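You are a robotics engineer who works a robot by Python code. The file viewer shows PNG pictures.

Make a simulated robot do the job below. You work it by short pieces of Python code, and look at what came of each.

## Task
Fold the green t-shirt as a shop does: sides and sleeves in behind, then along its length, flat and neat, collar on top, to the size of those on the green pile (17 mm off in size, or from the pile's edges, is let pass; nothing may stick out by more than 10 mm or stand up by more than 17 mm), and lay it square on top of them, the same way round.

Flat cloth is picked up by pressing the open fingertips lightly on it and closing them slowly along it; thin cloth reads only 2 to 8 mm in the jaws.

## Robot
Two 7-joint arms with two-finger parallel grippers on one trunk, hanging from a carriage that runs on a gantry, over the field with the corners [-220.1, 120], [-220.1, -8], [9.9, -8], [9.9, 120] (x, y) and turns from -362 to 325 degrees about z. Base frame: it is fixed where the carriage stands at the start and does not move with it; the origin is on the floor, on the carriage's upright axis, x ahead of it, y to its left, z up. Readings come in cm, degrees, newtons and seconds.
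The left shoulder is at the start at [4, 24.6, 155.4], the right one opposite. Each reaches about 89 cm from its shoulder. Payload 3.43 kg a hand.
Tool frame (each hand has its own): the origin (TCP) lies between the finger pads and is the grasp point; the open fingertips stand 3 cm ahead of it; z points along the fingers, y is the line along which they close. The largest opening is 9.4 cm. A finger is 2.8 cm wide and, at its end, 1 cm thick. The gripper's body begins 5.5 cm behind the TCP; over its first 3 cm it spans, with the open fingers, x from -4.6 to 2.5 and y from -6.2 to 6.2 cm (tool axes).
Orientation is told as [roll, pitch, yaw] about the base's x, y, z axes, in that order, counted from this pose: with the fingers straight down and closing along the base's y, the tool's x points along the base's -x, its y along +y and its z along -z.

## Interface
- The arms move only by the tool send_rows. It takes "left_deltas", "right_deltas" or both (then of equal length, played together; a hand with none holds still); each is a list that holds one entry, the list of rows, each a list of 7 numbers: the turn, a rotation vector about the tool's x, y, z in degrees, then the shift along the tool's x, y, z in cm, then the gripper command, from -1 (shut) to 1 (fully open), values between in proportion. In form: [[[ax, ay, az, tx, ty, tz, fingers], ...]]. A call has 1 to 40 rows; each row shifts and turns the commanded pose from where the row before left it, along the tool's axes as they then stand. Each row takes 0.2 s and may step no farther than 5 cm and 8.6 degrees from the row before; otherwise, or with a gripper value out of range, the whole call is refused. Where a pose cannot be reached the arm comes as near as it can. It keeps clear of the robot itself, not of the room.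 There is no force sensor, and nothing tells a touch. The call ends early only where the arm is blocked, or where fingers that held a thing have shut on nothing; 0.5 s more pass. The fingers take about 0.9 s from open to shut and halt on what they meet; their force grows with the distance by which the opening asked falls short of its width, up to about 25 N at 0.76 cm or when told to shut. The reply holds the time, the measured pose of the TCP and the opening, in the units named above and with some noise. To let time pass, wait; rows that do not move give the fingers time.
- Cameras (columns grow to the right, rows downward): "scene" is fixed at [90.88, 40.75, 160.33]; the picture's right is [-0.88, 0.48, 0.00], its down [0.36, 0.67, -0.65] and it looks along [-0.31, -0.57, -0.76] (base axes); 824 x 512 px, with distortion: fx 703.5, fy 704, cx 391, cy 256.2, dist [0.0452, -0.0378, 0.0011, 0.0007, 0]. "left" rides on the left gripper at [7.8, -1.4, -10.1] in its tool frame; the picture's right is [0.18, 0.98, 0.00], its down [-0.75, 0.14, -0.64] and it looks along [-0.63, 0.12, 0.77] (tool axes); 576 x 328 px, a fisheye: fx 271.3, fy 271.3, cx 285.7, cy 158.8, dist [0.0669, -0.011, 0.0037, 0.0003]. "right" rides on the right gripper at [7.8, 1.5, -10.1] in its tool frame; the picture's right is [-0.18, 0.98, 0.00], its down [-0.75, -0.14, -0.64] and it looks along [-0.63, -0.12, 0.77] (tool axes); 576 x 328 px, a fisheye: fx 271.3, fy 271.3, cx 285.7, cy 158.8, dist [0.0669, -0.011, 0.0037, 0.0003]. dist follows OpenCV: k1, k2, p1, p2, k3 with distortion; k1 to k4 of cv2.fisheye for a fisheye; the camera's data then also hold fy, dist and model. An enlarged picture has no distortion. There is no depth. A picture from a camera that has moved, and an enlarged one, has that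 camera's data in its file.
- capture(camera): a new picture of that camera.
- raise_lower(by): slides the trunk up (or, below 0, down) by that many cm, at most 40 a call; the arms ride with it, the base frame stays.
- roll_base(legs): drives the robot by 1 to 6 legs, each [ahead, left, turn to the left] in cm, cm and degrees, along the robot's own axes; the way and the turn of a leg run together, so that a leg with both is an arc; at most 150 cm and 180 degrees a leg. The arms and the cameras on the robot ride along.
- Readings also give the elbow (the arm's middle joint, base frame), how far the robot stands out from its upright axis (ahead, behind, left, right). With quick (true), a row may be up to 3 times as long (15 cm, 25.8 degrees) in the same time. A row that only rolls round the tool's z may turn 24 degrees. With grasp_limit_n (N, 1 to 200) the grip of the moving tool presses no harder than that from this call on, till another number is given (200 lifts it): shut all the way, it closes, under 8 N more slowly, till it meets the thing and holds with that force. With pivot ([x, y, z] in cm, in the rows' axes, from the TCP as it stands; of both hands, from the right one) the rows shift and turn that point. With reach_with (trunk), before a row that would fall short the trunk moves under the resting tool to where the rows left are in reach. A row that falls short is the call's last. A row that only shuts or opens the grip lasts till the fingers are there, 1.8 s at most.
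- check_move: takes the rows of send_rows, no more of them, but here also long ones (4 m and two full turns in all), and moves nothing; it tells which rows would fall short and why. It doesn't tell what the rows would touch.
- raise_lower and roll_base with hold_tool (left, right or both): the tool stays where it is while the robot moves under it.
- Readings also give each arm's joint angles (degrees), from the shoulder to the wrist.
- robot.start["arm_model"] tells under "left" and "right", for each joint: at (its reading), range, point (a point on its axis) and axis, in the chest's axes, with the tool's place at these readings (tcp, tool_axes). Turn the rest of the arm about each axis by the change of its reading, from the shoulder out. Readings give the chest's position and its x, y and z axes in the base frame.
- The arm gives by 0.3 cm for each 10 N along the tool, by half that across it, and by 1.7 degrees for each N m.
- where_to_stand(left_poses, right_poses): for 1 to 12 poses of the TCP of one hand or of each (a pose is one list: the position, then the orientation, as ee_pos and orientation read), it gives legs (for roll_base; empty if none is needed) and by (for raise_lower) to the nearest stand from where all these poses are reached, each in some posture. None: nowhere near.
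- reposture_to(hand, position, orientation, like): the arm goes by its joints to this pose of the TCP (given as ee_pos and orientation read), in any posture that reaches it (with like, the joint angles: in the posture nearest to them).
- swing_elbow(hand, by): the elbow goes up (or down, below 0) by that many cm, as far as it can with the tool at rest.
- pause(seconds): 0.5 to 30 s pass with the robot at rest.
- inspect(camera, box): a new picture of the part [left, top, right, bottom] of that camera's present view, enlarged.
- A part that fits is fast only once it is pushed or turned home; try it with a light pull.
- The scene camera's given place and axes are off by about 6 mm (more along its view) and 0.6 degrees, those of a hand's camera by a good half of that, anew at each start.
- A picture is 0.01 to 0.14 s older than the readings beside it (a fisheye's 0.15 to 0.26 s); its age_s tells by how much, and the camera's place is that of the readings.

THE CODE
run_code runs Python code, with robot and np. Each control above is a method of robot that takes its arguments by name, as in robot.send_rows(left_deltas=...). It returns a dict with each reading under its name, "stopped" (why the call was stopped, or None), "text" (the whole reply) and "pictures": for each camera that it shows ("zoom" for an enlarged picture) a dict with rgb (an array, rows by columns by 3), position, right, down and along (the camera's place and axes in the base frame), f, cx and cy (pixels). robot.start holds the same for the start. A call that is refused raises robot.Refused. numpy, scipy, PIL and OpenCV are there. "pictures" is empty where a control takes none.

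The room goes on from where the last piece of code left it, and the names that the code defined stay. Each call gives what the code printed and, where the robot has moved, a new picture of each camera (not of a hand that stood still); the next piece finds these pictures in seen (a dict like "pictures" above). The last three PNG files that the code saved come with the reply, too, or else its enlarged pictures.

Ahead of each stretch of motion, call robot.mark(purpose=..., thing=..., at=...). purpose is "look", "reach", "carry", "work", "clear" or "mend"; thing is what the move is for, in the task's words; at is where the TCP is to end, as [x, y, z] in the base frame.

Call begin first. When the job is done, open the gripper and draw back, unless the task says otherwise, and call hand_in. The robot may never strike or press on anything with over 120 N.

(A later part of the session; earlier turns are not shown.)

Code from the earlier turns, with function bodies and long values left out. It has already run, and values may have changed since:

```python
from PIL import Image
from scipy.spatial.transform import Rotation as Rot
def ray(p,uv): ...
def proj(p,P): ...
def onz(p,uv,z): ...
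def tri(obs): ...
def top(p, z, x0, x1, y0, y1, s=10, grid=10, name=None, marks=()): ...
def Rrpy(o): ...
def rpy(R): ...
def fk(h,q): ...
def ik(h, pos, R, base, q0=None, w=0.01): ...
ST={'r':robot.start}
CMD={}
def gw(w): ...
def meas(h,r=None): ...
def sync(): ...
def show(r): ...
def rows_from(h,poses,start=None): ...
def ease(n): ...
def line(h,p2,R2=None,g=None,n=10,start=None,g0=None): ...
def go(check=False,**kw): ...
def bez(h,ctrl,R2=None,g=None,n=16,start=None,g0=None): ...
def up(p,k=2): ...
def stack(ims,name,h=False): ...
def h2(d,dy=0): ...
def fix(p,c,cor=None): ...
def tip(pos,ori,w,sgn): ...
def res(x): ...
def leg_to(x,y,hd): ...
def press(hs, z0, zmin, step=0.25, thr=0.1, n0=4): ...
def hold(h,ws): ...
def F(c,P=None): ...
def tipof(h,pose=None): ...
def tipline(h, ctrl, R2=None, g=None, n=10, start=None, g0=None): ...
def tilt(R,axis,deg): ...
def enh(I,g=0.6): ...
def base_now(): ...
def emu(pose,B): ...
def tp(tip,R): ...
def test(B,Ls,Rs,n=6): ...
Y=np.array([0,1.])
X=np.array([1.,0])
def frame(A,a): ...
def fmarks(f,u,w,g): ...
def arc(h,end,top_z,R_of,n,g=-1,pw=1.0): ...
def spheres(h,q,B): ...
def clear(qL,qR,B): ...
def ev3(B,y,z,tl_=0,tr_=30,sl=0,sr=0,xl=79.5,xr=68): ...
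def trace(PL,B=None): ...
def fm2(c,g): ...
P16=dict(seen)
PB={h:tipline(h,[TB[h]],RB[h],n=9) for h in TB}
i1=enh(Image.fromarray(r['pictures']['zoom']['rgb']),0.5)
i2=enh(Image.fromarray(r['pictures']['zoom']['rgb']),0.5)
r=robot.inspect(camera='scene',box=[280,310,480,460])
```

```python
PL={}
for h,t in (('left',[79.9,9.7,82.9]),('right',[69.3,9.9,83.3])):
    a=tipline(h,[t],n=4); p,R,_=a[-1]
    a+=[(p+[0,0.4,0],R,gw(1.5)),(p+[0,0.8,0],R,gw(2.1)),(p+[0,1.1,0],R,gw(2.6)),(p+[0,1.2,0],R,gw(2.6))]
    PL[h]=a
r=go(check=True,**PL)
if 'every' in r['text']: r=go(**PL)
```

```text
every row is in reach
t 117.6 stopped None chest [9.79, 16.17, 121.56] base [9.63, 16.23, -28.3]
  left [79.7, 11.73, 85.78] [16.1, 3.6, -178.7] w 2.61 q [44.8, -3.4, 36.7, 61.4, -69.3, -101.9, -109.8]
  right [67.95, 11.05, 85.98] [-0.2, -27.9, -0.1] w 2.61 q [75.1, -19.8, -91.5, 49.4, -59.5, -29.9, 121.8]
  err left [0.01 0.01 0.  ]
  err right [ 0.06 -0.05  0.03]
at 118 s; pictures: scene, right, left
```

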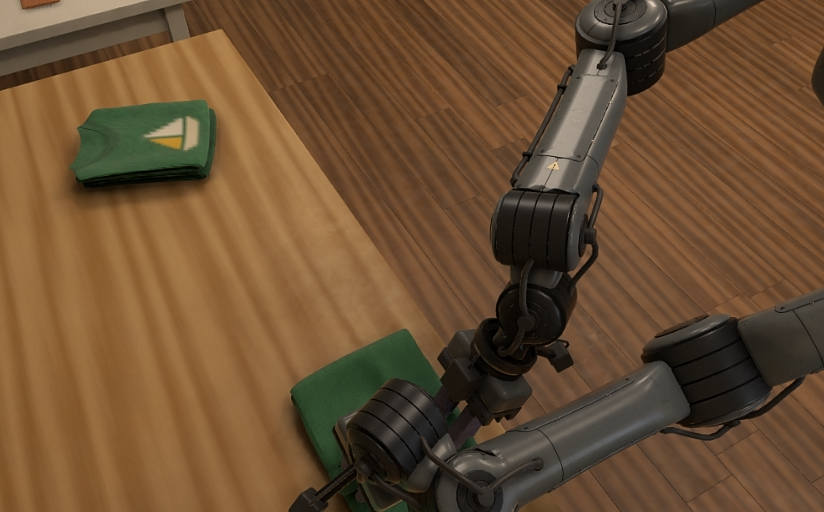

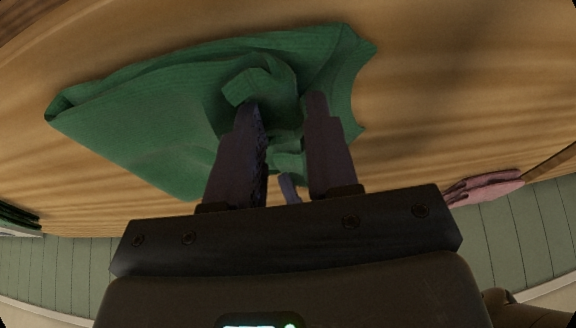

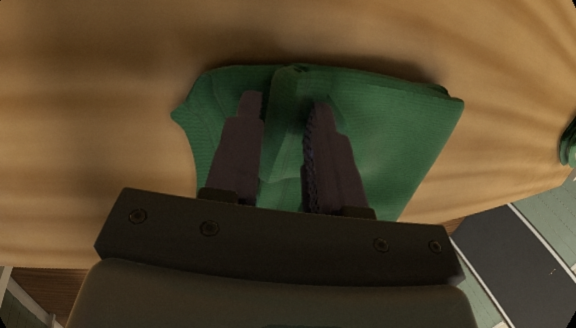

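```python
P18=dict(seen)
r=robot.inspect(camera='right',box=[180,10,390,200]);i1=enh(Image.fromarray(r['pictures']['zoom']['rgb']),0.5)
r=robot.inspect(camera='left',box=[190,40,380,210]);i2=enh(Image.fromarray(r['pictures']['zoom']['rgb']),0.5);stack([i1,i2],'a.png',True)
stack([enh(top(F('left'),81.5,60,86,-10,19,20,2)),enh(top(F('scene'),81.5,60,86,-10,19,20,2)),enh(top(F('right'),81.5,60,86,-10,19,20,2))],'b.png',True)
print(tri([(F('left'),(464,102)),(F('scene'),(291,391))]),tri([(F('right'),(44,116)),(F('scene'),(406,329))]))
```

```text
(array([82.59, -2.49, 84.05]), [0.02, 0.02]) (array([65.  , -4.8 , 82.11]), [0.11, 0.11])
at 118 s; pictures: a.png, b.png
```

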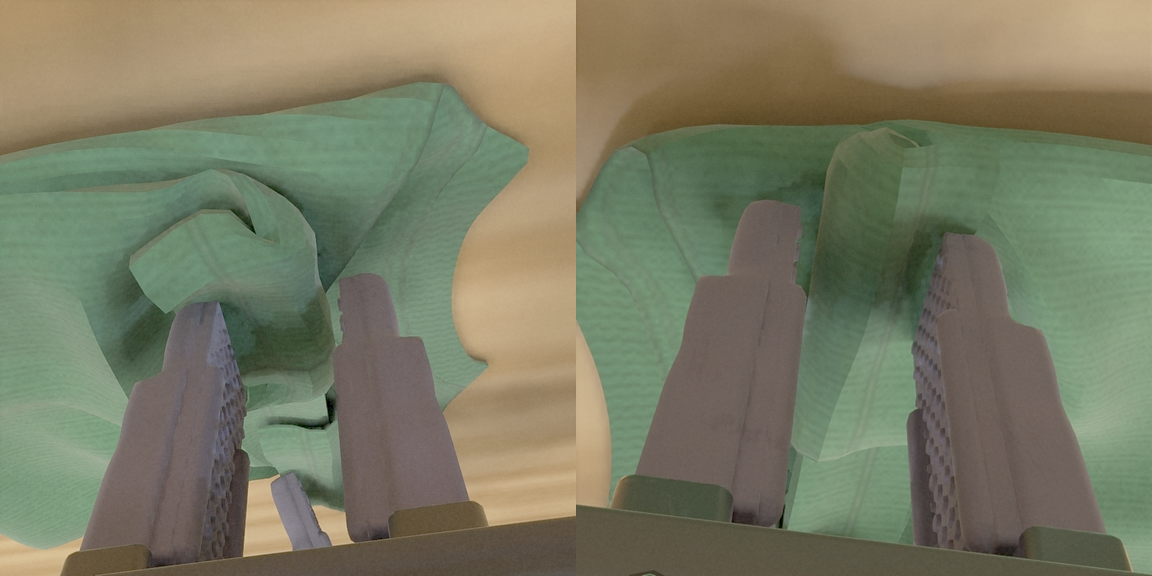

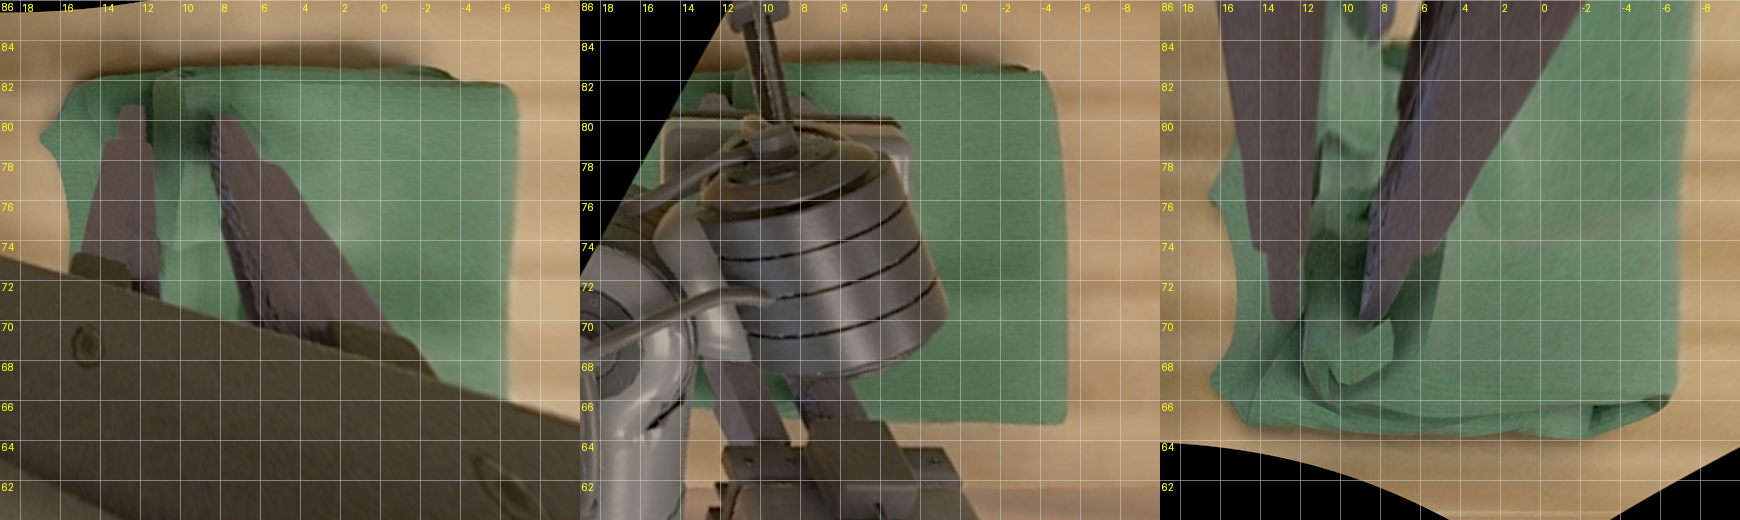

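```python
PL={}
for h in ('left','right'):
    t=tipof(h); PL[h]=tipline(h,[t+[0,0.6,0.9],t+[0,1.6,1.3]],n=5)
r=go(check=True,**PL)
if 'every' in r['text']: r=go(**PL)
```

```text
every row is in reach
t 119.0 stopped None chest [9.8, 16.17, 121.6] base [9.63, 16.23, -28.3]
  left [79.77, 13.29, 87.05] [16.1, 3.6, -178.7] w 2.61 q [44.9, -5.7, 40.9, 66.0, -65.6, -106.3, -116.6]
  right [67.93, 12.72, 87.29] [-0.2, -27.9, -0.1] w 2.58 q [75.9, -22.2, -90.3, 47.9, -61.1, -30.3, 122.7]
  err left [ 0.08 -0.03 -0.03]
  err right [0.04 0.02 0.04]
at 119 s; pictures: scene, right, left
```

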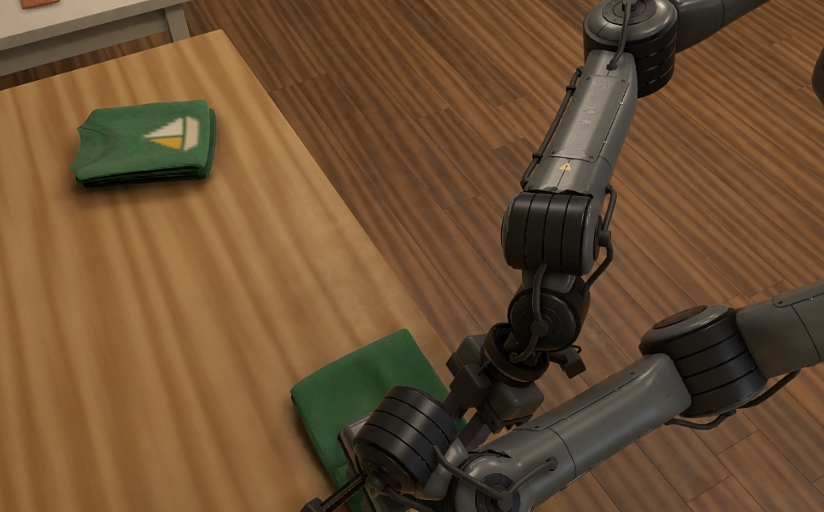

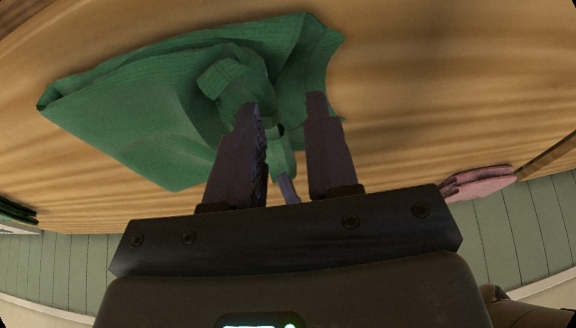

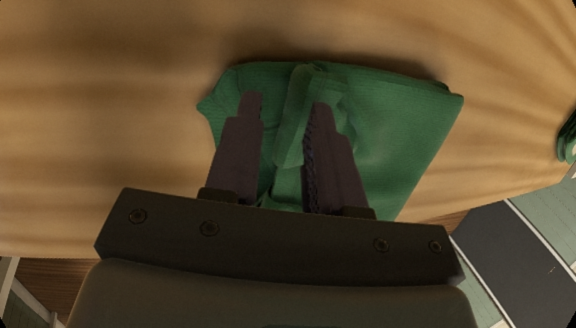

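```python
P19=dict(seen)
r=robot.inspect(camera='right',box=[160,10,350,200]);i1=enh(Image.fromarray(r['pictures']['zoom']['rgb']),0.5)
r=robot.inspect(camera='left',box=[220,45,390,215]);i2=enh(Image.fromarray(r['pictures']['zoom']['rgb']),0.5);stack([i1,i2],'a.png',True)
stack([enh(top(F('left'),83,60,86,0,19,28,2),.5),enh(top(F('right'),83,60,86,0,19,28,2),.5)],'b.png',True)
```

```text
at 119 s; pictures: a.png, b.png
```

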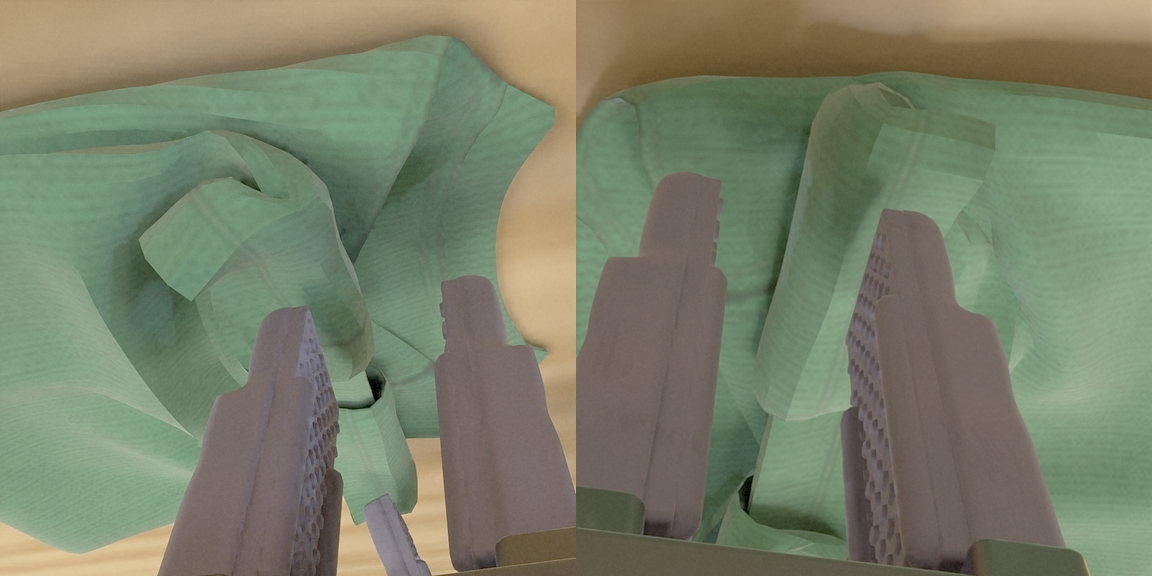

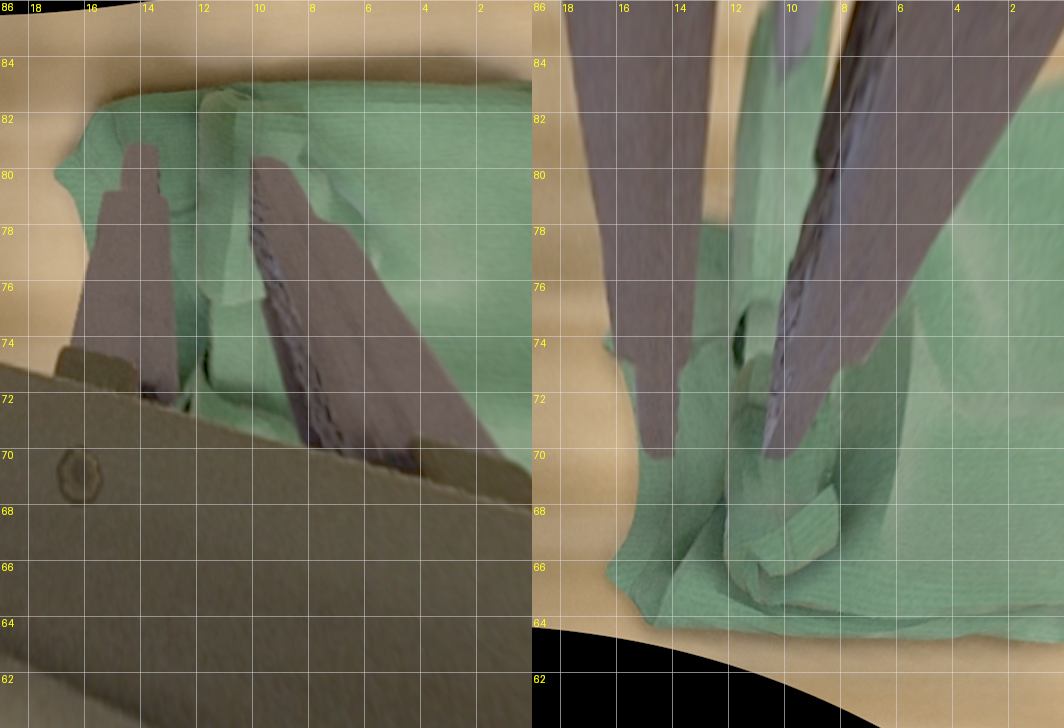

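```python
robot.mark(purpose='mend',thing='green t-shirt hem',at=[79.5,6.3,85.2])
c=ST['r']['chest position']; hd=ST['r']['robot x, y, heading'][2]
r=robot.roll_base(legs=[leg_to(c[0],c[1]+6,hd)],hold_tool='both'); show(r); sync()
RC={'left':tilt(Rrpy([0,0,-179.9]),Y,-4),'right':tilt(Rrpy([0,0,0]),Y,-26)}
PL={}
for h,x,z in (('left',79.6,82.2),('right',69.0,82.6)):
    t=tipof(h); PL[h]=tipline(h,[t+[0,-1,1.5],[x,6.0,z+4.2],[x,6.3,z]],RC[h],-1,n=11)
q=trace(PL); r=go(check=True,**PL)
print({h:np.array([tipof(h,p) for p in PL[h]]).round(1).tolist() for h in PL})
```

```text
t 121.2 stopped None chest [9.77, 22.18, 121.55] base [9.77, 21.98, -27.9]
  left [79.76, 13.41, 87.06] [16.1, 3.6, -178.6] w 2.61 q [46.0, -4.0, 28.9, 59.5, -60.9, -98.7, -110.7]
  right [67.98, 12.79, 87.29] [-0.2, -27.9, -0.1] w 2.58 q [77.1, -13.0, -90.7, 56.0, -61.0, -28.7, 122.4]
[(4.1, 0), (4.0, 0), (3.6, 0), (4.3, 0), (4.9, 0), (5.0, 0), (4.7, 0), (5.7, 0), (5.0, 0), (5.4, 0), (5.6, 0)]
{'left': array([  56.,   -0.,   -2.,   38.,  -43.,  -90., -107.]), 'right': array([ 76.,  -5., -91.,  58., -60., -26., 118.])}
every row is in reach
{'left': [[80.0, 12.4, 84.4], [79.9, 11.9, 84.8], [79.9, 11.0, 85.1], [79.8, 10.1, 85.3], [79.8, 9.1, 85.3], [79.7, 8.2, 85.2], [79.7, 7.3, 84.7], [79.6, 6.7, 84.0], [79.6, 6.3, 83.1], [79.6, 6.3, 82.5], [79.6, 6.3, 82.2]], 'right': [[69.4, 12.6, 84.8], [69.4, 12.1, 85.2], [69.3, 11.1, 85.6], [69.3, 10.2, 85.8], [69.2, 9.2, 85.8], [69.1, 8.2, 85.6], [69.1, 7.4, 85.2], [69.0, 6.7, 84.5], [69.0, 6.3, 83.5], [69.0, 6.3, 82.9], [69.0, 6.3, 82.6]]}
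at 121 s; pictures: scene
```

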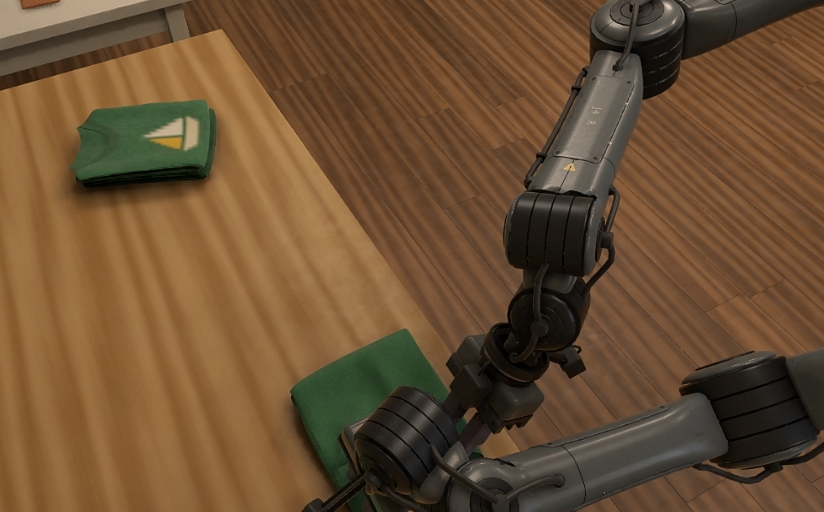

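```python
PL={h:[(p,R,gw(2.6) if i<2 else -1) for i,(p,R,g) in enumerate(PL[h])] for h in PL}
r=go(**PL)
r=robot.inspect(camera='right',box=[200,10,400,200]);i1=enh(Image.fromarray(r['pictures']['zoom']['rgb']),0.5)
r=robot.inspect(camera='left',box=[180,35,370,205]);i2=enh(Image.fromarray(r['pictures']['zoom']['rgb']),0.5);stack([i1,i2],'a.png',True)
```

```text
t 123.8 stopped None chest [9.78, 22.18, 121.55] base [9.77, 21.99, -27.9]
  left [79.42, 6.36, 85.24] [0.1, 3.7, -179.7] w 0.0 q [56.2, -0.4, -2.0, 37.3, -43.7, -90.4, -106.6]
  right [67.73, 6.32, 85.33] [0.0, -26.0, -0.1] w 0.0 q [75.7, -5.5, -90.2, 58.2, -59.8, -26.4, 117.1]
  err left [0.03 0.06 0.05]
  err right [0.05 0.02 0.03]
at 124 s; pictures: scene, right, left, a.png
```

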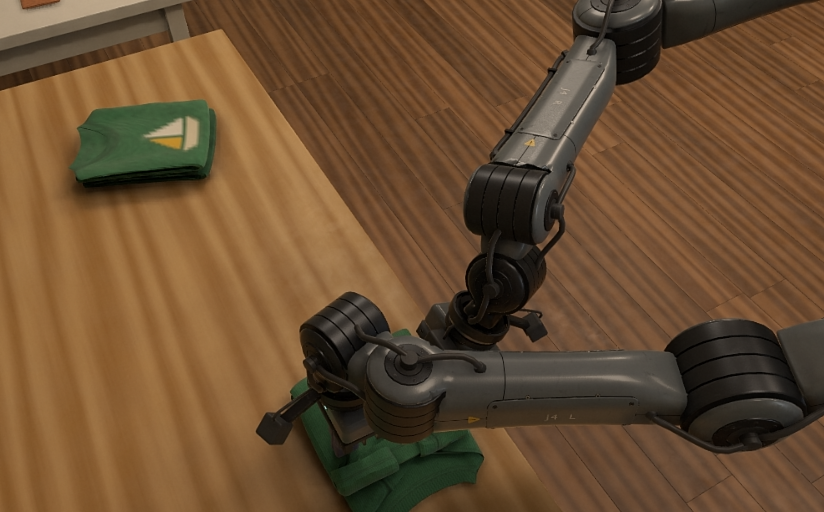

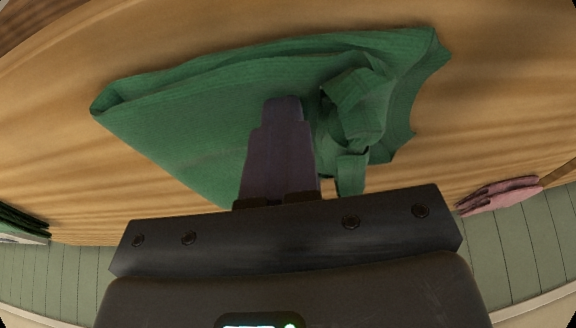

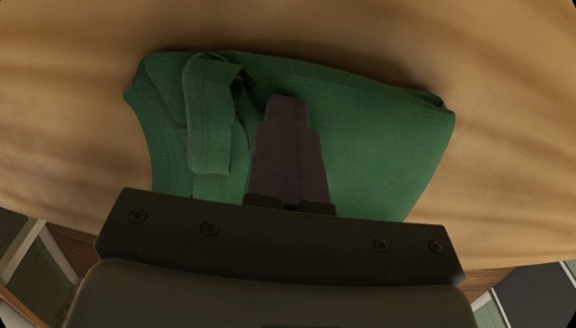

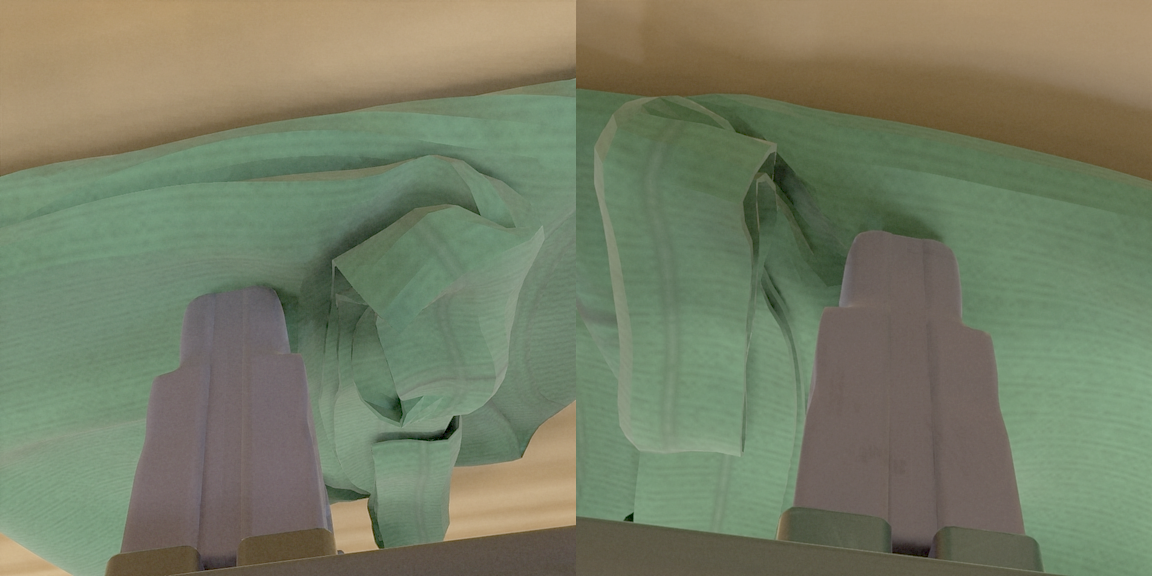

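```python
robot.mark(purpose='mend',thing='green t-shirt hem',at=[79.5,14.0,85.5])
PL={}
for h in ('left','right'):
    t=tipof(h); PL[h]=tipline(h,[t+[0,2.5,-0.5],t+[0,4.0,0.9],t+[0,7.2,0.5]],n=12)
q=trace(PL); r=go(check=True,**PL)
if 'every' in r['text']:
    r=go(**PL)
    r=robot.inspect(camera='right',box=[180,10,400,200]);i1=enh(Image.fromarray(r['pictures']['zoom']['rgb']),0.5)
    r=robot.inspect(camera='left',box=[180,35,370,205]);i2=enh(Image.fromarray(r['pictures']['zoom']['rgb']),0.5);stack([i1,i2],'a.png',True)
```

```text
[(5.2, 0), (4.9, 0), (5.0, 0), (4.4, 0), (5.1, 0), (4.6, 0), (4.6, 0), (3.9, 0), (3.8, 0), (3.5, 0), (2.7, 0), (3.3, 0)]
{'left': array([  48.,    1.,   11.,   53.,  -56., -101., -105.]), 'right': array([ 75., -15., -90.,  52., -61., -28., 120.])}
every row is in reach
t 126.6 stopped None chest [9.77, 22.17, 121.57] base [9.77, 21.99, -27.9]
  left [79.39, 13.51, 85.69] [0.1, 3.7, -179.7] w 0.0 q [48.1, 0.7, 11.6, 52.4, -56.1, -101.3, -105.1]
  right [67.66, 13.5, 85.84] [0.0, -26.0, -0.1] w 0.0 q [75.6, -15.1, -90.6, 52.4, -61.2, -28.0, 120.9]
  err left [-0.    0.01 -0.  ]
  err right [-0.02  0.    0.04]
at 127 s; pictures: scene, right, left, a.png
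```

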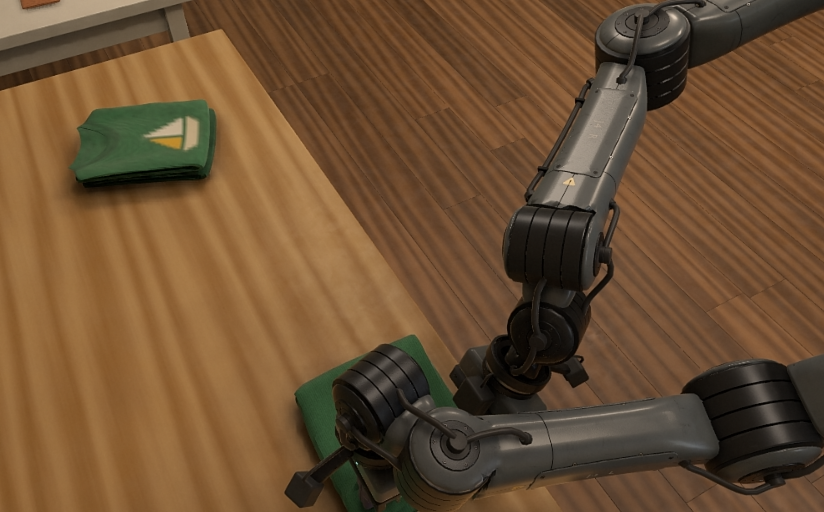

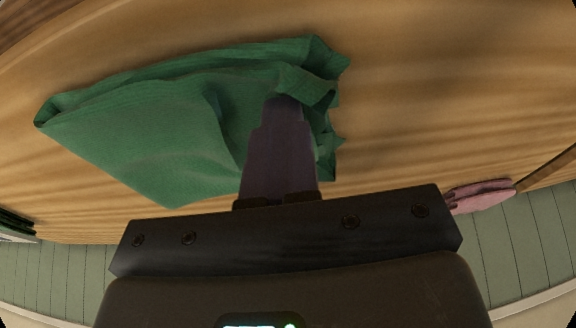

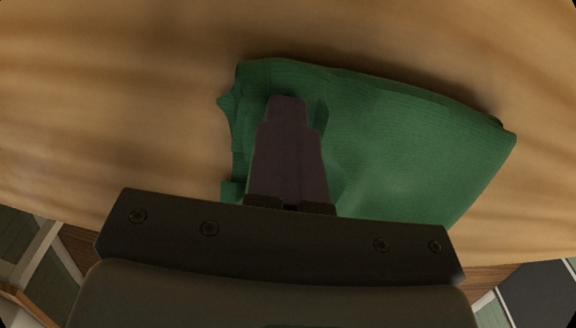

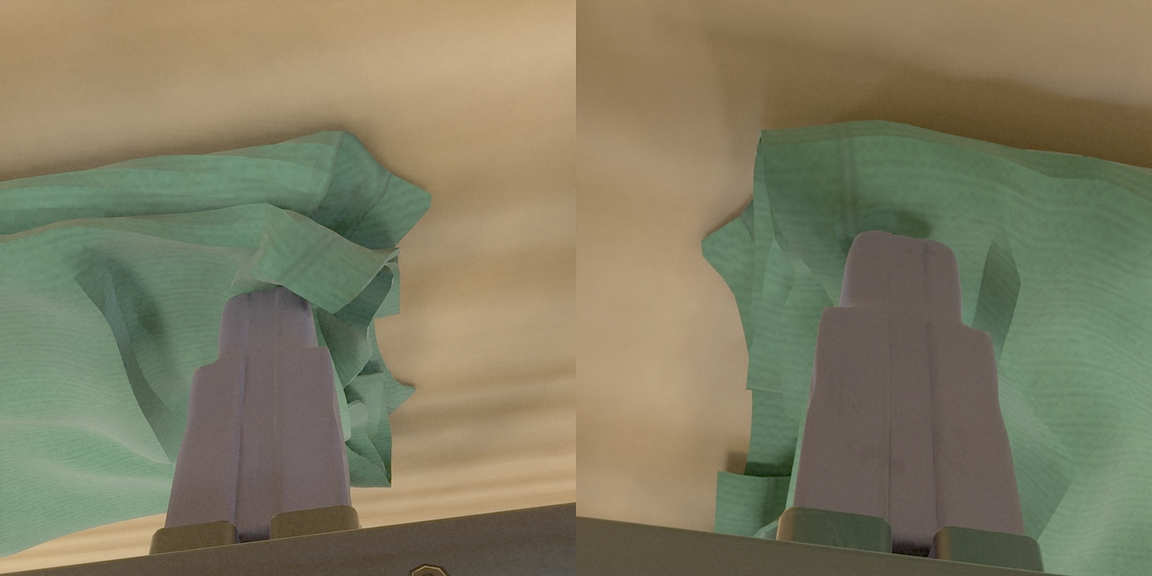

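```python
PL={}
for h in ('left','right'):
    t=tipof(h); a=tipline(h,[t+[0,3.0,0.0]],n=6); 
    PL[h]=a+tipline(h,[t+[0,3.5,4],t+[0,1.5,8]],None,gw(4.0),n=6,start=a[-1],g0=gw(1.3))
q=trace(PL); r=go(check=True,**PL)
if 'every' in r['text']:
    r=go(**PL)
```

```text
[(3.7, 0), (3.2, 0), (3.1, 0), (2.2, 0), (2.5, 0), (1.9, 0), (0.8, 0), (1.3, 0), (0.2, 0), (-1.3, 0), (-1.0, 0), (-1.8, 0)]
{'left': array([  46.,   -3.,   13.,   69.,  -32., -114., -130.]), 'right': array([ 82., -17., -85.,  55., -71., -27., 126.])}
every row is in reach
t 129.7 stopped None chest [9.77, 22.18, 121.59] base [9.77, 21.99, -27.9]
  left [79.35, 15.21, 93.19] [0.3, 3.8, -179.7] w 4.08 q [48.1, -4.5, 18.9, 66.1, -45.9, -115.2, -119.6]
  right [67.65, 14.98, 93.71] [0.1, -26.2, -0.1] w 4.11 q [82.2, -16.4, -84.6, 55.2, -70.8, -27.5, 126.5]
  err left [-0.04  0.21 -0.5 ]
  err right [-0.03 -0.02 -0.09]
at 130 s; pictures: scene, right, left
```

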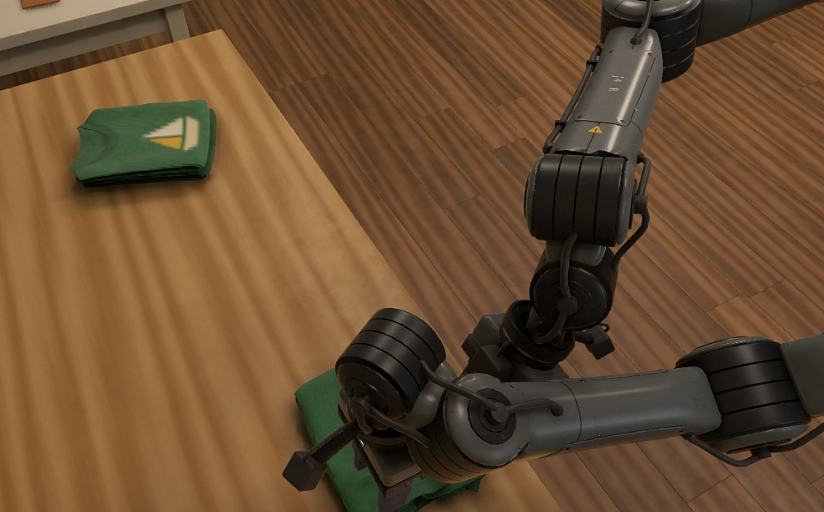

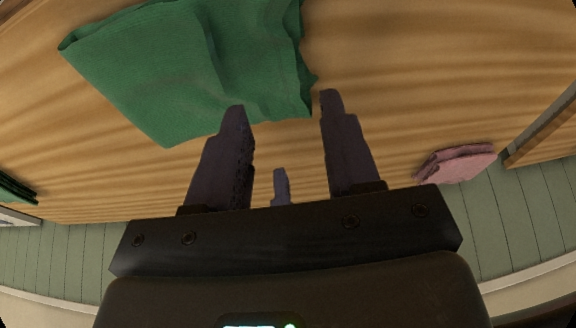

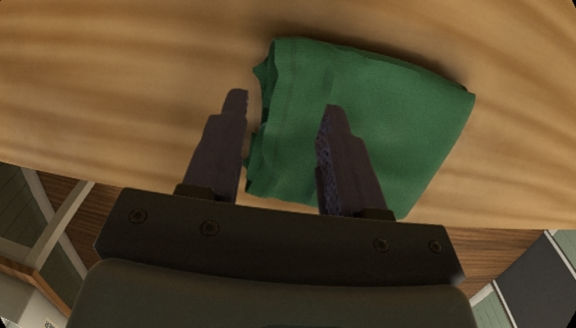

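```python
P20=dict(seen); sync()
stack([enh(top(F('left'),82,60,86,-8,22,26,2),.5),enh(top(F('right'),82,60,86,-8,22,26,2),.5)],'a.png',True)
r=robot.inspect(camera='right',box=[50,0,340,170]);i1=enh(Image.fromarray(r['pictures']['zoom']['rgb']),0.5)
r=robot.inspect(camera='left',box=[235,20,490,230]);i2=enh(Image.fromarray(r['pictures']['zoom']['rgb']),0.5);stack([i1,i2],'b.png',True)
r=robot.inspect(camera='left',box=[235,30,345,200]);i1=enh(Image.fromarray(r['pictures']['zoom']['rgb']),0.5)
r=robot.inspect(camera='right',box=[230,0,340,130]);i2=enh(Image.fromarray(r['pictures']['zoom']['rgb']),0.5);stack([i1,i2],'c.png',True)
```

```text
at 130 s; pictures: a.png, b.png, c.png
```

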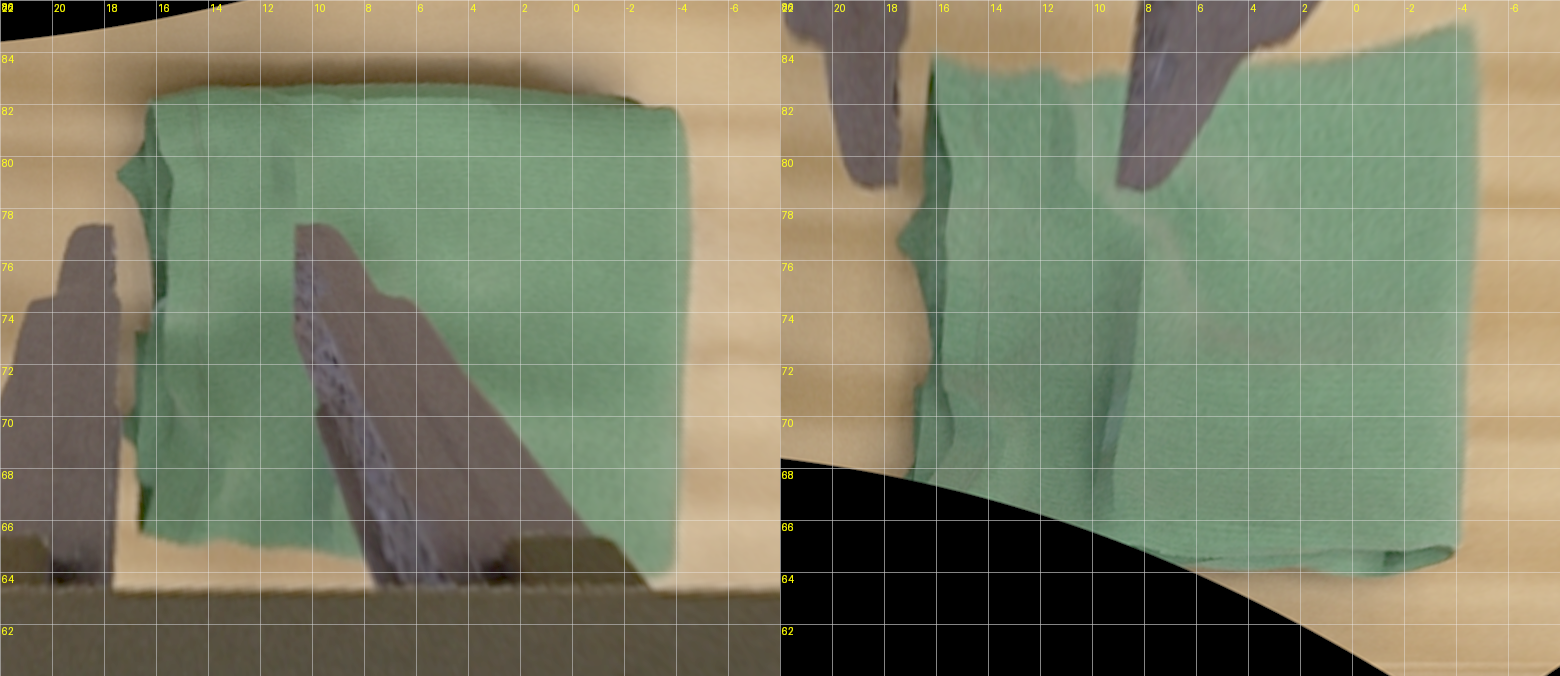

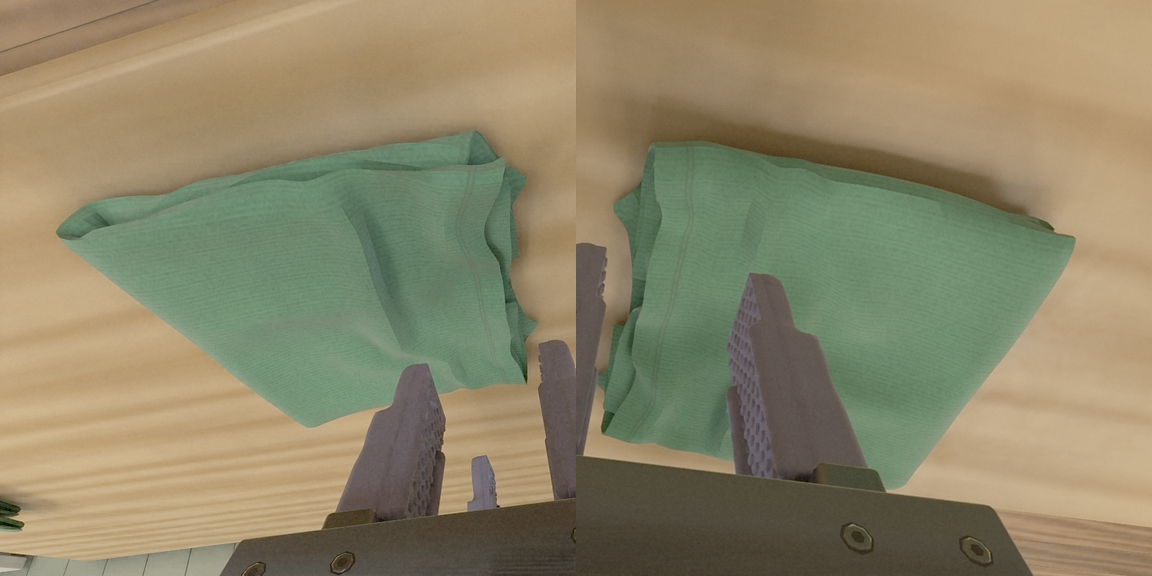

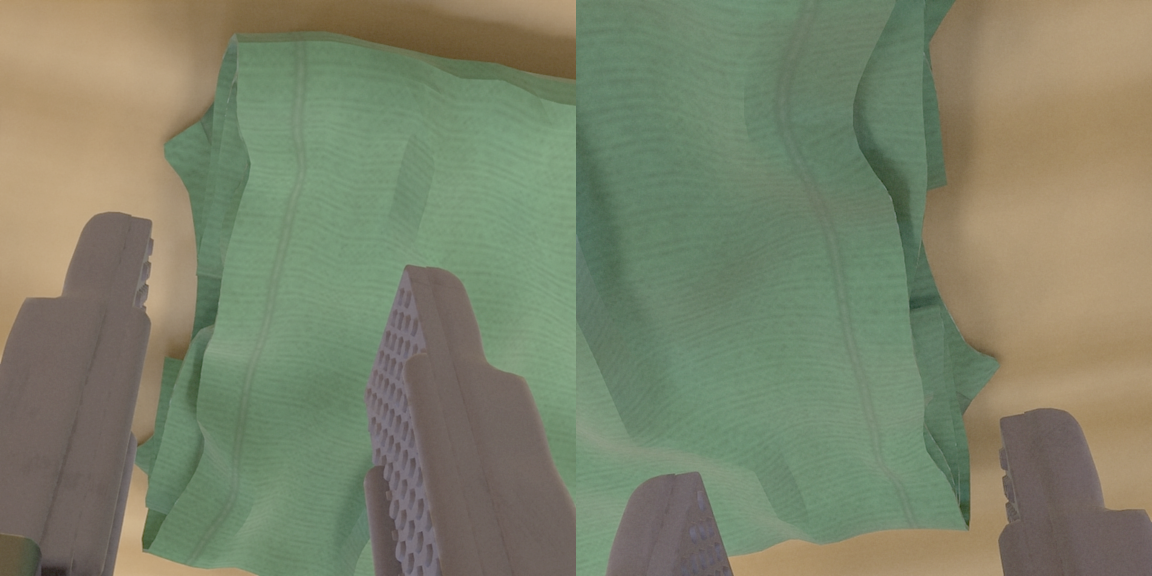

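```python
print('far nose',tri([(F('left'),(475,95)),(F('right'),(166,147))]),'near nose',tri([(F('left'),(401,219)),(F('right'),(57,49))]),tri([(F('scene'),(295,391)),(F('right'),(166,147))]))
def Rpick(h,toe,th=15):
    R=Rrpy([0,0,-179.9]) if h=='left' else Rrpy([0,0,0])
    return tilt(tilt(R,Y,toe if h=='left' else -toe),X,th)
best=[]
for toeL,toeR in ((8,20),(15,15),(15,20)):
  for hd in (-28,-35,-42):
    for yb in (2,8,14):
      for cz in (112,120):
        B=(9.9,yb,hd,cz)
        a=ik('left',*tp([80,-3,80.8],Rpick('left',toeL)),B,q0=[60,0,0,30,0,-95,-130]);b=ik('right',*tp([66.7,-3,80.8],Rpick('right',toeR)),B,q0=[45,0,-20,60,0,-70,0])
        if a[1]<.05 and b[1]<.05 and a[2]<.2 and b[2]<.2:
            print(toeL,toeR,B,a[0].astype(int).tolist(),b[0].astype(int).tolist(),clear(a[0],b[0],B)[0])
```

```text
far nose (array([82.14, -2.43, 83.62]), [0.03, 0.03]) near nose (array([64.37, -3.21, 82.57]), [0.08, 0.08]) (array([82.14, -2.45, 83.62]), [0.04, 0.04])
8 20 (9.9, 2, -28, 112) [80, 6, 1, 3, -62, -102, -95] [53, -22, -32, 54, -80, -66, 98] 7.1
8 20 (9.9, 2, -28, 120) [55, 3, -5, 38, -12, -108, -140] [38, -22, -29, 58, -52, -73, 64] 2.9
8 20 (9.9, 8, -35, 120) [55, 5, -3, 39, -9, -108, -138] [47, -22, -33, 48, -58, -63, 67] 3.2
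8 20 (9.9, 14, -35, 112) [69, 1, -5, 25, -7, -109, -137] [54, -22, -18, 48, -79, -71, 78] 4.5
15 15 (9.9, 8, -35, 120) [69, 5, -3, 11, -1, -100, -146] [75, -22, -85, 33, -65, -7, 107] 4.6
15 20 (9.9, 2, -28, 112) [71, 4, 8, 18, -37, -114, -118] [53, -22, -32, 54, -80, -66, 98] 4.7
15 20 (9.9, 8, -35, 120) [69, 5, -3, 11, -1, -100, -146] [47, -22, -33, 48, -58, -63, 67] 5.3
at 130 s; pictures: none, as the robot has not moved
```

```python
for toeL,toeR in ((5,22),(10,22),(12,18)):
  for hd in (-22,-27,-32):
    for yb in (2,5,8):
        B=(9.9,yb,hd,119)
        a=ik('left',*tp([80,-2,80.8],Rpick('left',toeL)),B,q0=[60,0,0,30,-15,-95,-130]);b=ik('right',*tp([66.7,-2,80.8],Rpick('right',toeR)),B,q0=[55,-12,-55,60,-30,-60,60])
        if a[1]<.05 and b[1]<.05 and a[2]<.2 and b[2]<.2:
            print(toeL,toeR,B,a[0].astype(int).tolist(),b[0].astype(int).tolist(),clear(a[0],b[0],B)[0])
PP=np.array([75.3,-54.8]); 
def place_pose(h,adv,z,pitch,toe,yaw=-20.8,sp=13.3,lat=0):
    # fingertips adv cm along the pile's axis from its fold end; pitch from straight down toward the collar end
    Rz=Rot.from_euler('z',yaw+90,degrees=True).as_matrix()
    R=Rz@Rpick(h,toe,-pitch); d0=np.array([np.cos(np.radians(-20.8)),np.sin(np.radians(-20.8))]); l0=np.array([-d0[1],d0[0]])
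    l=np.array([-np.sin(np.radians(yaw)),np.cos(np.radians(yaw))])
    return tp([*(PP+adv*d0+lat*l0+(1 if h=='left' else -1)*sp/2*l),z],R)
def maxadv(hd,cz,z,pitch,tL,tR,yaw=-20.8):
    o=[]
    for h,toe in (('left',tL),('right',tR)):
        sg=1 if h=='left' else -1; t=np.radians(hd); Sh=np.array([9.9+4*np.cos(t)-sg*24.6*np.sin(t),-8+4*np.sin(t)+sg*24.6*np.cos(t),cz])
        f=lambda a:(lambda p,R:np.linalg.norm(p-19*R[:,2]-Sh))(*place_pose(h,a,z,pitch,toe,yaw))
        A=np.arange(-10,25,.1); o.append(max([a for a in A[::2] if f(a)<69.8]+[-99]))
    return o
for tL,tR,yaw in ((5,22,-20.8),(10,22,-20.8),(12,18,-20.8),(10,22,-30),(20,8,-20.8)):
    print(tL,tR,yaw,max((round(min(maxadv(hd,104,100,85,tL,tR,yaw)),1),hd) for hd in np.arange(-42,-26,1.)))
```

```text
5 22 (9.9, 2, -22, 119) [61, -1, -9, 30, -20, -102, -133] [33, -19, -25, 69, -51, -78, 64] 3.7
5 22 (9.9, 5, -22, 119) [70, -6, -13, 11, -3, -94, -145] [32, -18, -21, 71, -55, -79, 64] 3.5
5 22 (9.9, 2, -27, 119) [53, 3, -3, 44, -22, -109, -132] [37, -21, -31, 62, -51, -73, 66] 2.6
5 22 (9.9, 5, -27, 119) [58, 1, -6, 36, -20, -106, -131] [37, -19, -27, 63, -56, -73, 68] 4.4
5 22 (9.9, 8, -27, 119) [65, -1, -9, 22, -15, -99, -133] [40, -16, -27, 63, -63, -70, 73] 5.3
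5 22 (9.9, 2, -32, 119) [59, 7, 16, 29, -70, -114, -91] [47, -22, -43, 52, -58, -60, 80] 4.5
5 22 (9.9, 5, -32, 119) [50, 5, 0, 48, -21, -111, -131] [41, -22, -33, 56, -55, -68, 68] 2.4
5 22 (9.9, 8, -32, 119) [55, 4, -3, 40, -19, -108, -130] [42, -20, -31, 57, -59, -67, 69] 3.6
10 22 (9.9, 2, -27, 119) [58, 3, -1, 33, -21, -108, -133] [37, -21, -31, 62, -51, -73, 66] 3.7
10 22 (9.9, 5, -27, 119) [66, 1, -6, 20, -15, -102, -136] [37, -19, -27, 63, -56, -73, 68] 5.5
10 22 (9.9, 2, -32, 119) [58, 7, 14, 33, -51, -114, -108] [47, -22, -43, 52, -58, -60, 80] 4.6
10 22 (9.9, 5, -32, 119) [55, 5, 2, 39, -20, -111, -132] [41, -22, -33, 56, -55, -68, 68] 3.6
10 22 (9.9, 8, -32, 119) [61, 4, -2, 28, -17, -106, -132] [42, -20, -31, 57, -59, -67, 69] 5.1
12 18 (9.9, 2, -27, 119) [61, 3, -1, 27, -19, -107, -135] [44, -22, -30, 54, -61, -70, 76] 3.3
12 18 (9.9, 2, -32, 119) [56, 7, 11, 35, -39, -114, -118] [63, -22, -63, 41, -66, -36, 101] 3.4
12 18 (9.9, 5, -32, 119) [58, 5, 2, 34, -19, -110, -133] [51, -22, -39, 46, -65, -59, 81] 3.6
12 18 (9.9, 8, -32, 119) [65, 3, -2, 20, -14, -104, -135] [46, -22, -28, 49, -63, -68, 70] 4.7
5 22 -20.8 (np.float64(11.4), np.float64(-29.0))
10 22 -20.8 (np.float64(11.8), np.float64(-28.0))
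12 18 -20.8 (np.float64(12.4), np.float64(-29.0))
10 22 -30 (np.float64(13.2), np.float64(-32.0))
20 8 -20.8 (np.float64(13.4), np.float64(-30.0))
at 130 s; pictures: none, as the robot has not moved
```

```python
robot.mark(purpose='reach',thing='green t-shirt fold',at=[79.9,-2.9,83.7])
r=robot.roll_base(legs=[leg_to(9.9,5.0,-27)]); show(r); sync()
P21={c:robot.capture(camera=c)['pictures'][c] for c in ('left','right','scene')}
R4={'left':Rpick('left',10,11),'right':Rpick('right',22,11)}
G4={'left':np.array([79.7,-2.35]),'right':np.array([67.2,-2.35])}
PL={h:tipline(h,[[*G4[h],87.5]],R4[h],gw(4.2),n=9) for h in G4}
q=trace(PL); r=go(check=True,**PL)
```

```text
t 131.5 stopped None chest [9.81, 5.04, 121.59] base [9.8, 4.88, -27.2]
  left [79.49, -0.94, 93.2] [0.3, 3.8, -178.9] w 4.08 q [48.1, -4.5, 18.9, 66.1, -45.9, -115.2, -119.6]
  right [67.8, -1.35, 93.71] [0.0, -26.2, 0.7] w 4.11 q [82.1, -16.4, -84.6, 55.2, -70.8, -27.5, 126.5]
[(-0.5, 0), (-0.8, 0), (-0.5, 0), (-0.6, 0), (-0.2, 0), (-0.2, 0), (1.7, 0), (2.5, 0), (3.5, 0)]
{'left': array([  60.,    1.,    1.,   38.,  -15., -112., -138.]), 'right': array([ 76.,  -8., -82.,  61., -67., -22., 125.])}
every row is in reach
at 132 s; pictures: scene, right, left
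```

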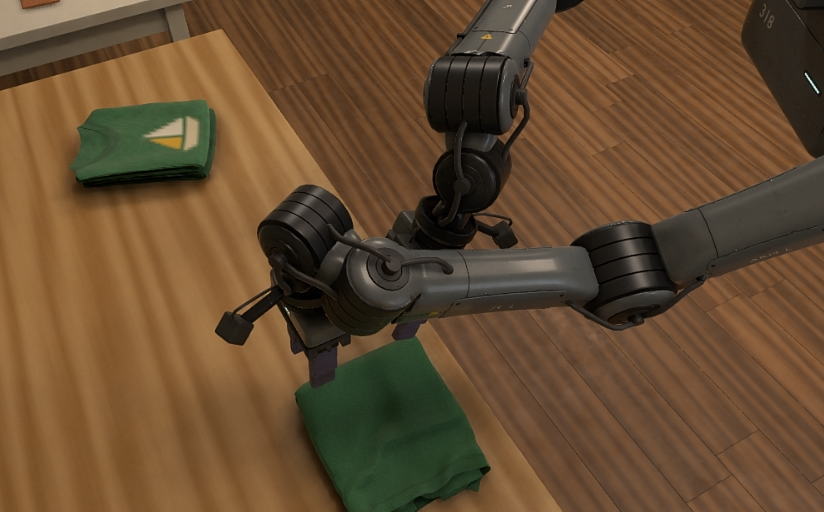

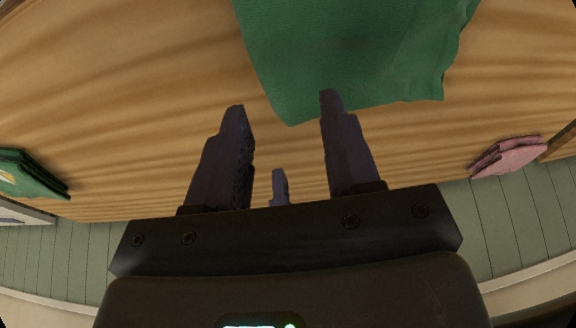

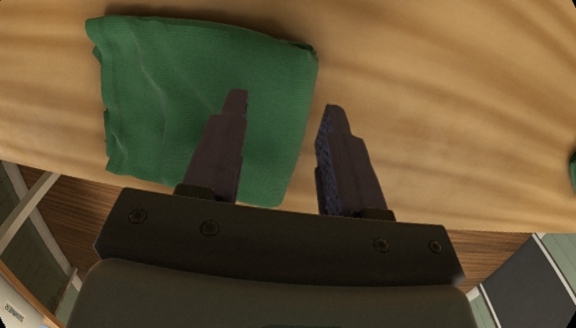

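```python
P21=dict(seen)
stack([enh(top(F('left'),83,60,86,-8,20,24,2),.5),enh(top(F('scene'),82.6,60,86,-8,20,24,2),.5)],'a.png',True)
PL={'left':tipline('left',[[*G4['left'],86.0]],R4['left'],gw(4.2),n=8),'right':None}
PL['left']+= [PL['left'][-1]]*3
PL['right']=[(CMD['right'][0],CMD['right'][1],gw(4.2))]*3+tipline('right',[[*G4['right'],86.2]],R4['right'],gw(4.2),n=8)
q=trace(PL); r=go(check=True,**PL)
if 'every' in r['text']: r=go(**PL)
```

```text
[(-1.6, 0), (-2.0, 0), (-2.6, 0), (-1.6, 0), (-1.1, 0), (-0.9, 0), (1.2, 0), (1.6, 0), (1.8, 0), (2.8, 0), (4.1, 0)]
{'left': array([  61.,    1.,    3.,   32.,  -25., -109., -129.]), 'right': array([ 75.,  -8., -83.,  60., -65., -22., 124.])}
left hand would fall short: row 2, 3 (row 2: the arm would meet the other arm; short by 0.5 cm and 2.0 degrees; another posture of the arm reaches the last pose; with reach_with the robot looks for a place from which the rows are in reach)
at 132 s; pictures: scene, a.png
```

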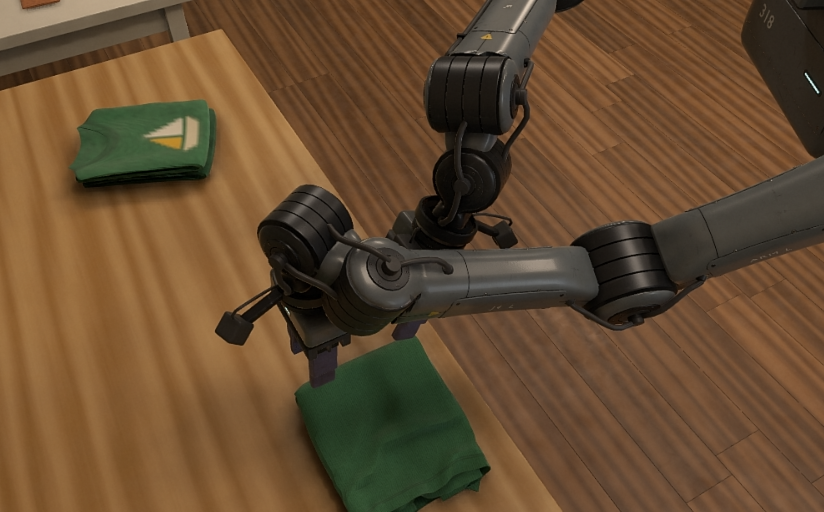

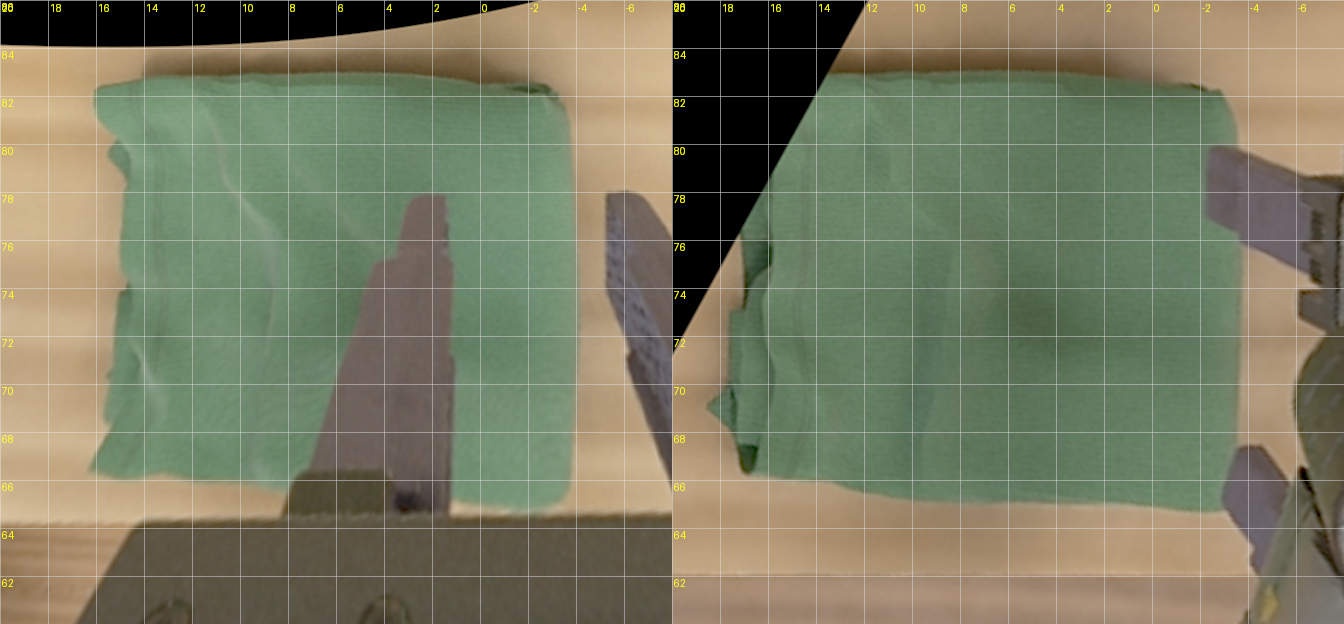

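```python
G4={'left':np.array([79.7,-2.45]),'right':np.array([67.2,-2.45])}
PL={'left':tipline('left',[[*G4['left'],90],[*G4['left'],85.5]],R4['left'],gw(4.2),n=9),'right':tipline('right',[[*G4['right'],85.6]],R4['right'],gw(4.2),n=7)}
PL['right']+=[PL['right'][-1]]*2
q=trace(PL); r=go(check=True,**PL)
if 'every' in r['text']: r=go(**PL)
```

```text
[(-0.7, 0), (-1.1, 0), (0.4, 0), (1.4, 0), (1.8, 0), (3.6, 0), (3.8, 0), (4.2, 0), (4.2, 0)]
{'left': array([  61.,    1.,    3.,   31.,  -24., -108., -130.]), 'right': array([ 75.,  -8., -84.,  60., -64., -22., 124.])}
every row is in reach
t 133.8 stopped None chest [9.82, 5.04, 121.59] base [9.81, 4.84, -27.2]
  left [80.2, -2.91, 88.41] [-11.0, -10.0, -177.9] w 4.08 q [64.0, 1.5, 4.4, 26.2, -32.8, -106.5, -121.9]
  right [66.06, -2.97, 88.3] [12.0, -21.5, -4.2] w 4.11 q [74.2, -8.2, -82.4, 60.0, -64.8, -22.6, 122.9]
  err left [-0.02  0.1   0.01]
  err right [-0.02  0.01 -0.03]
at 134 s; pictures: scene, right, left
```

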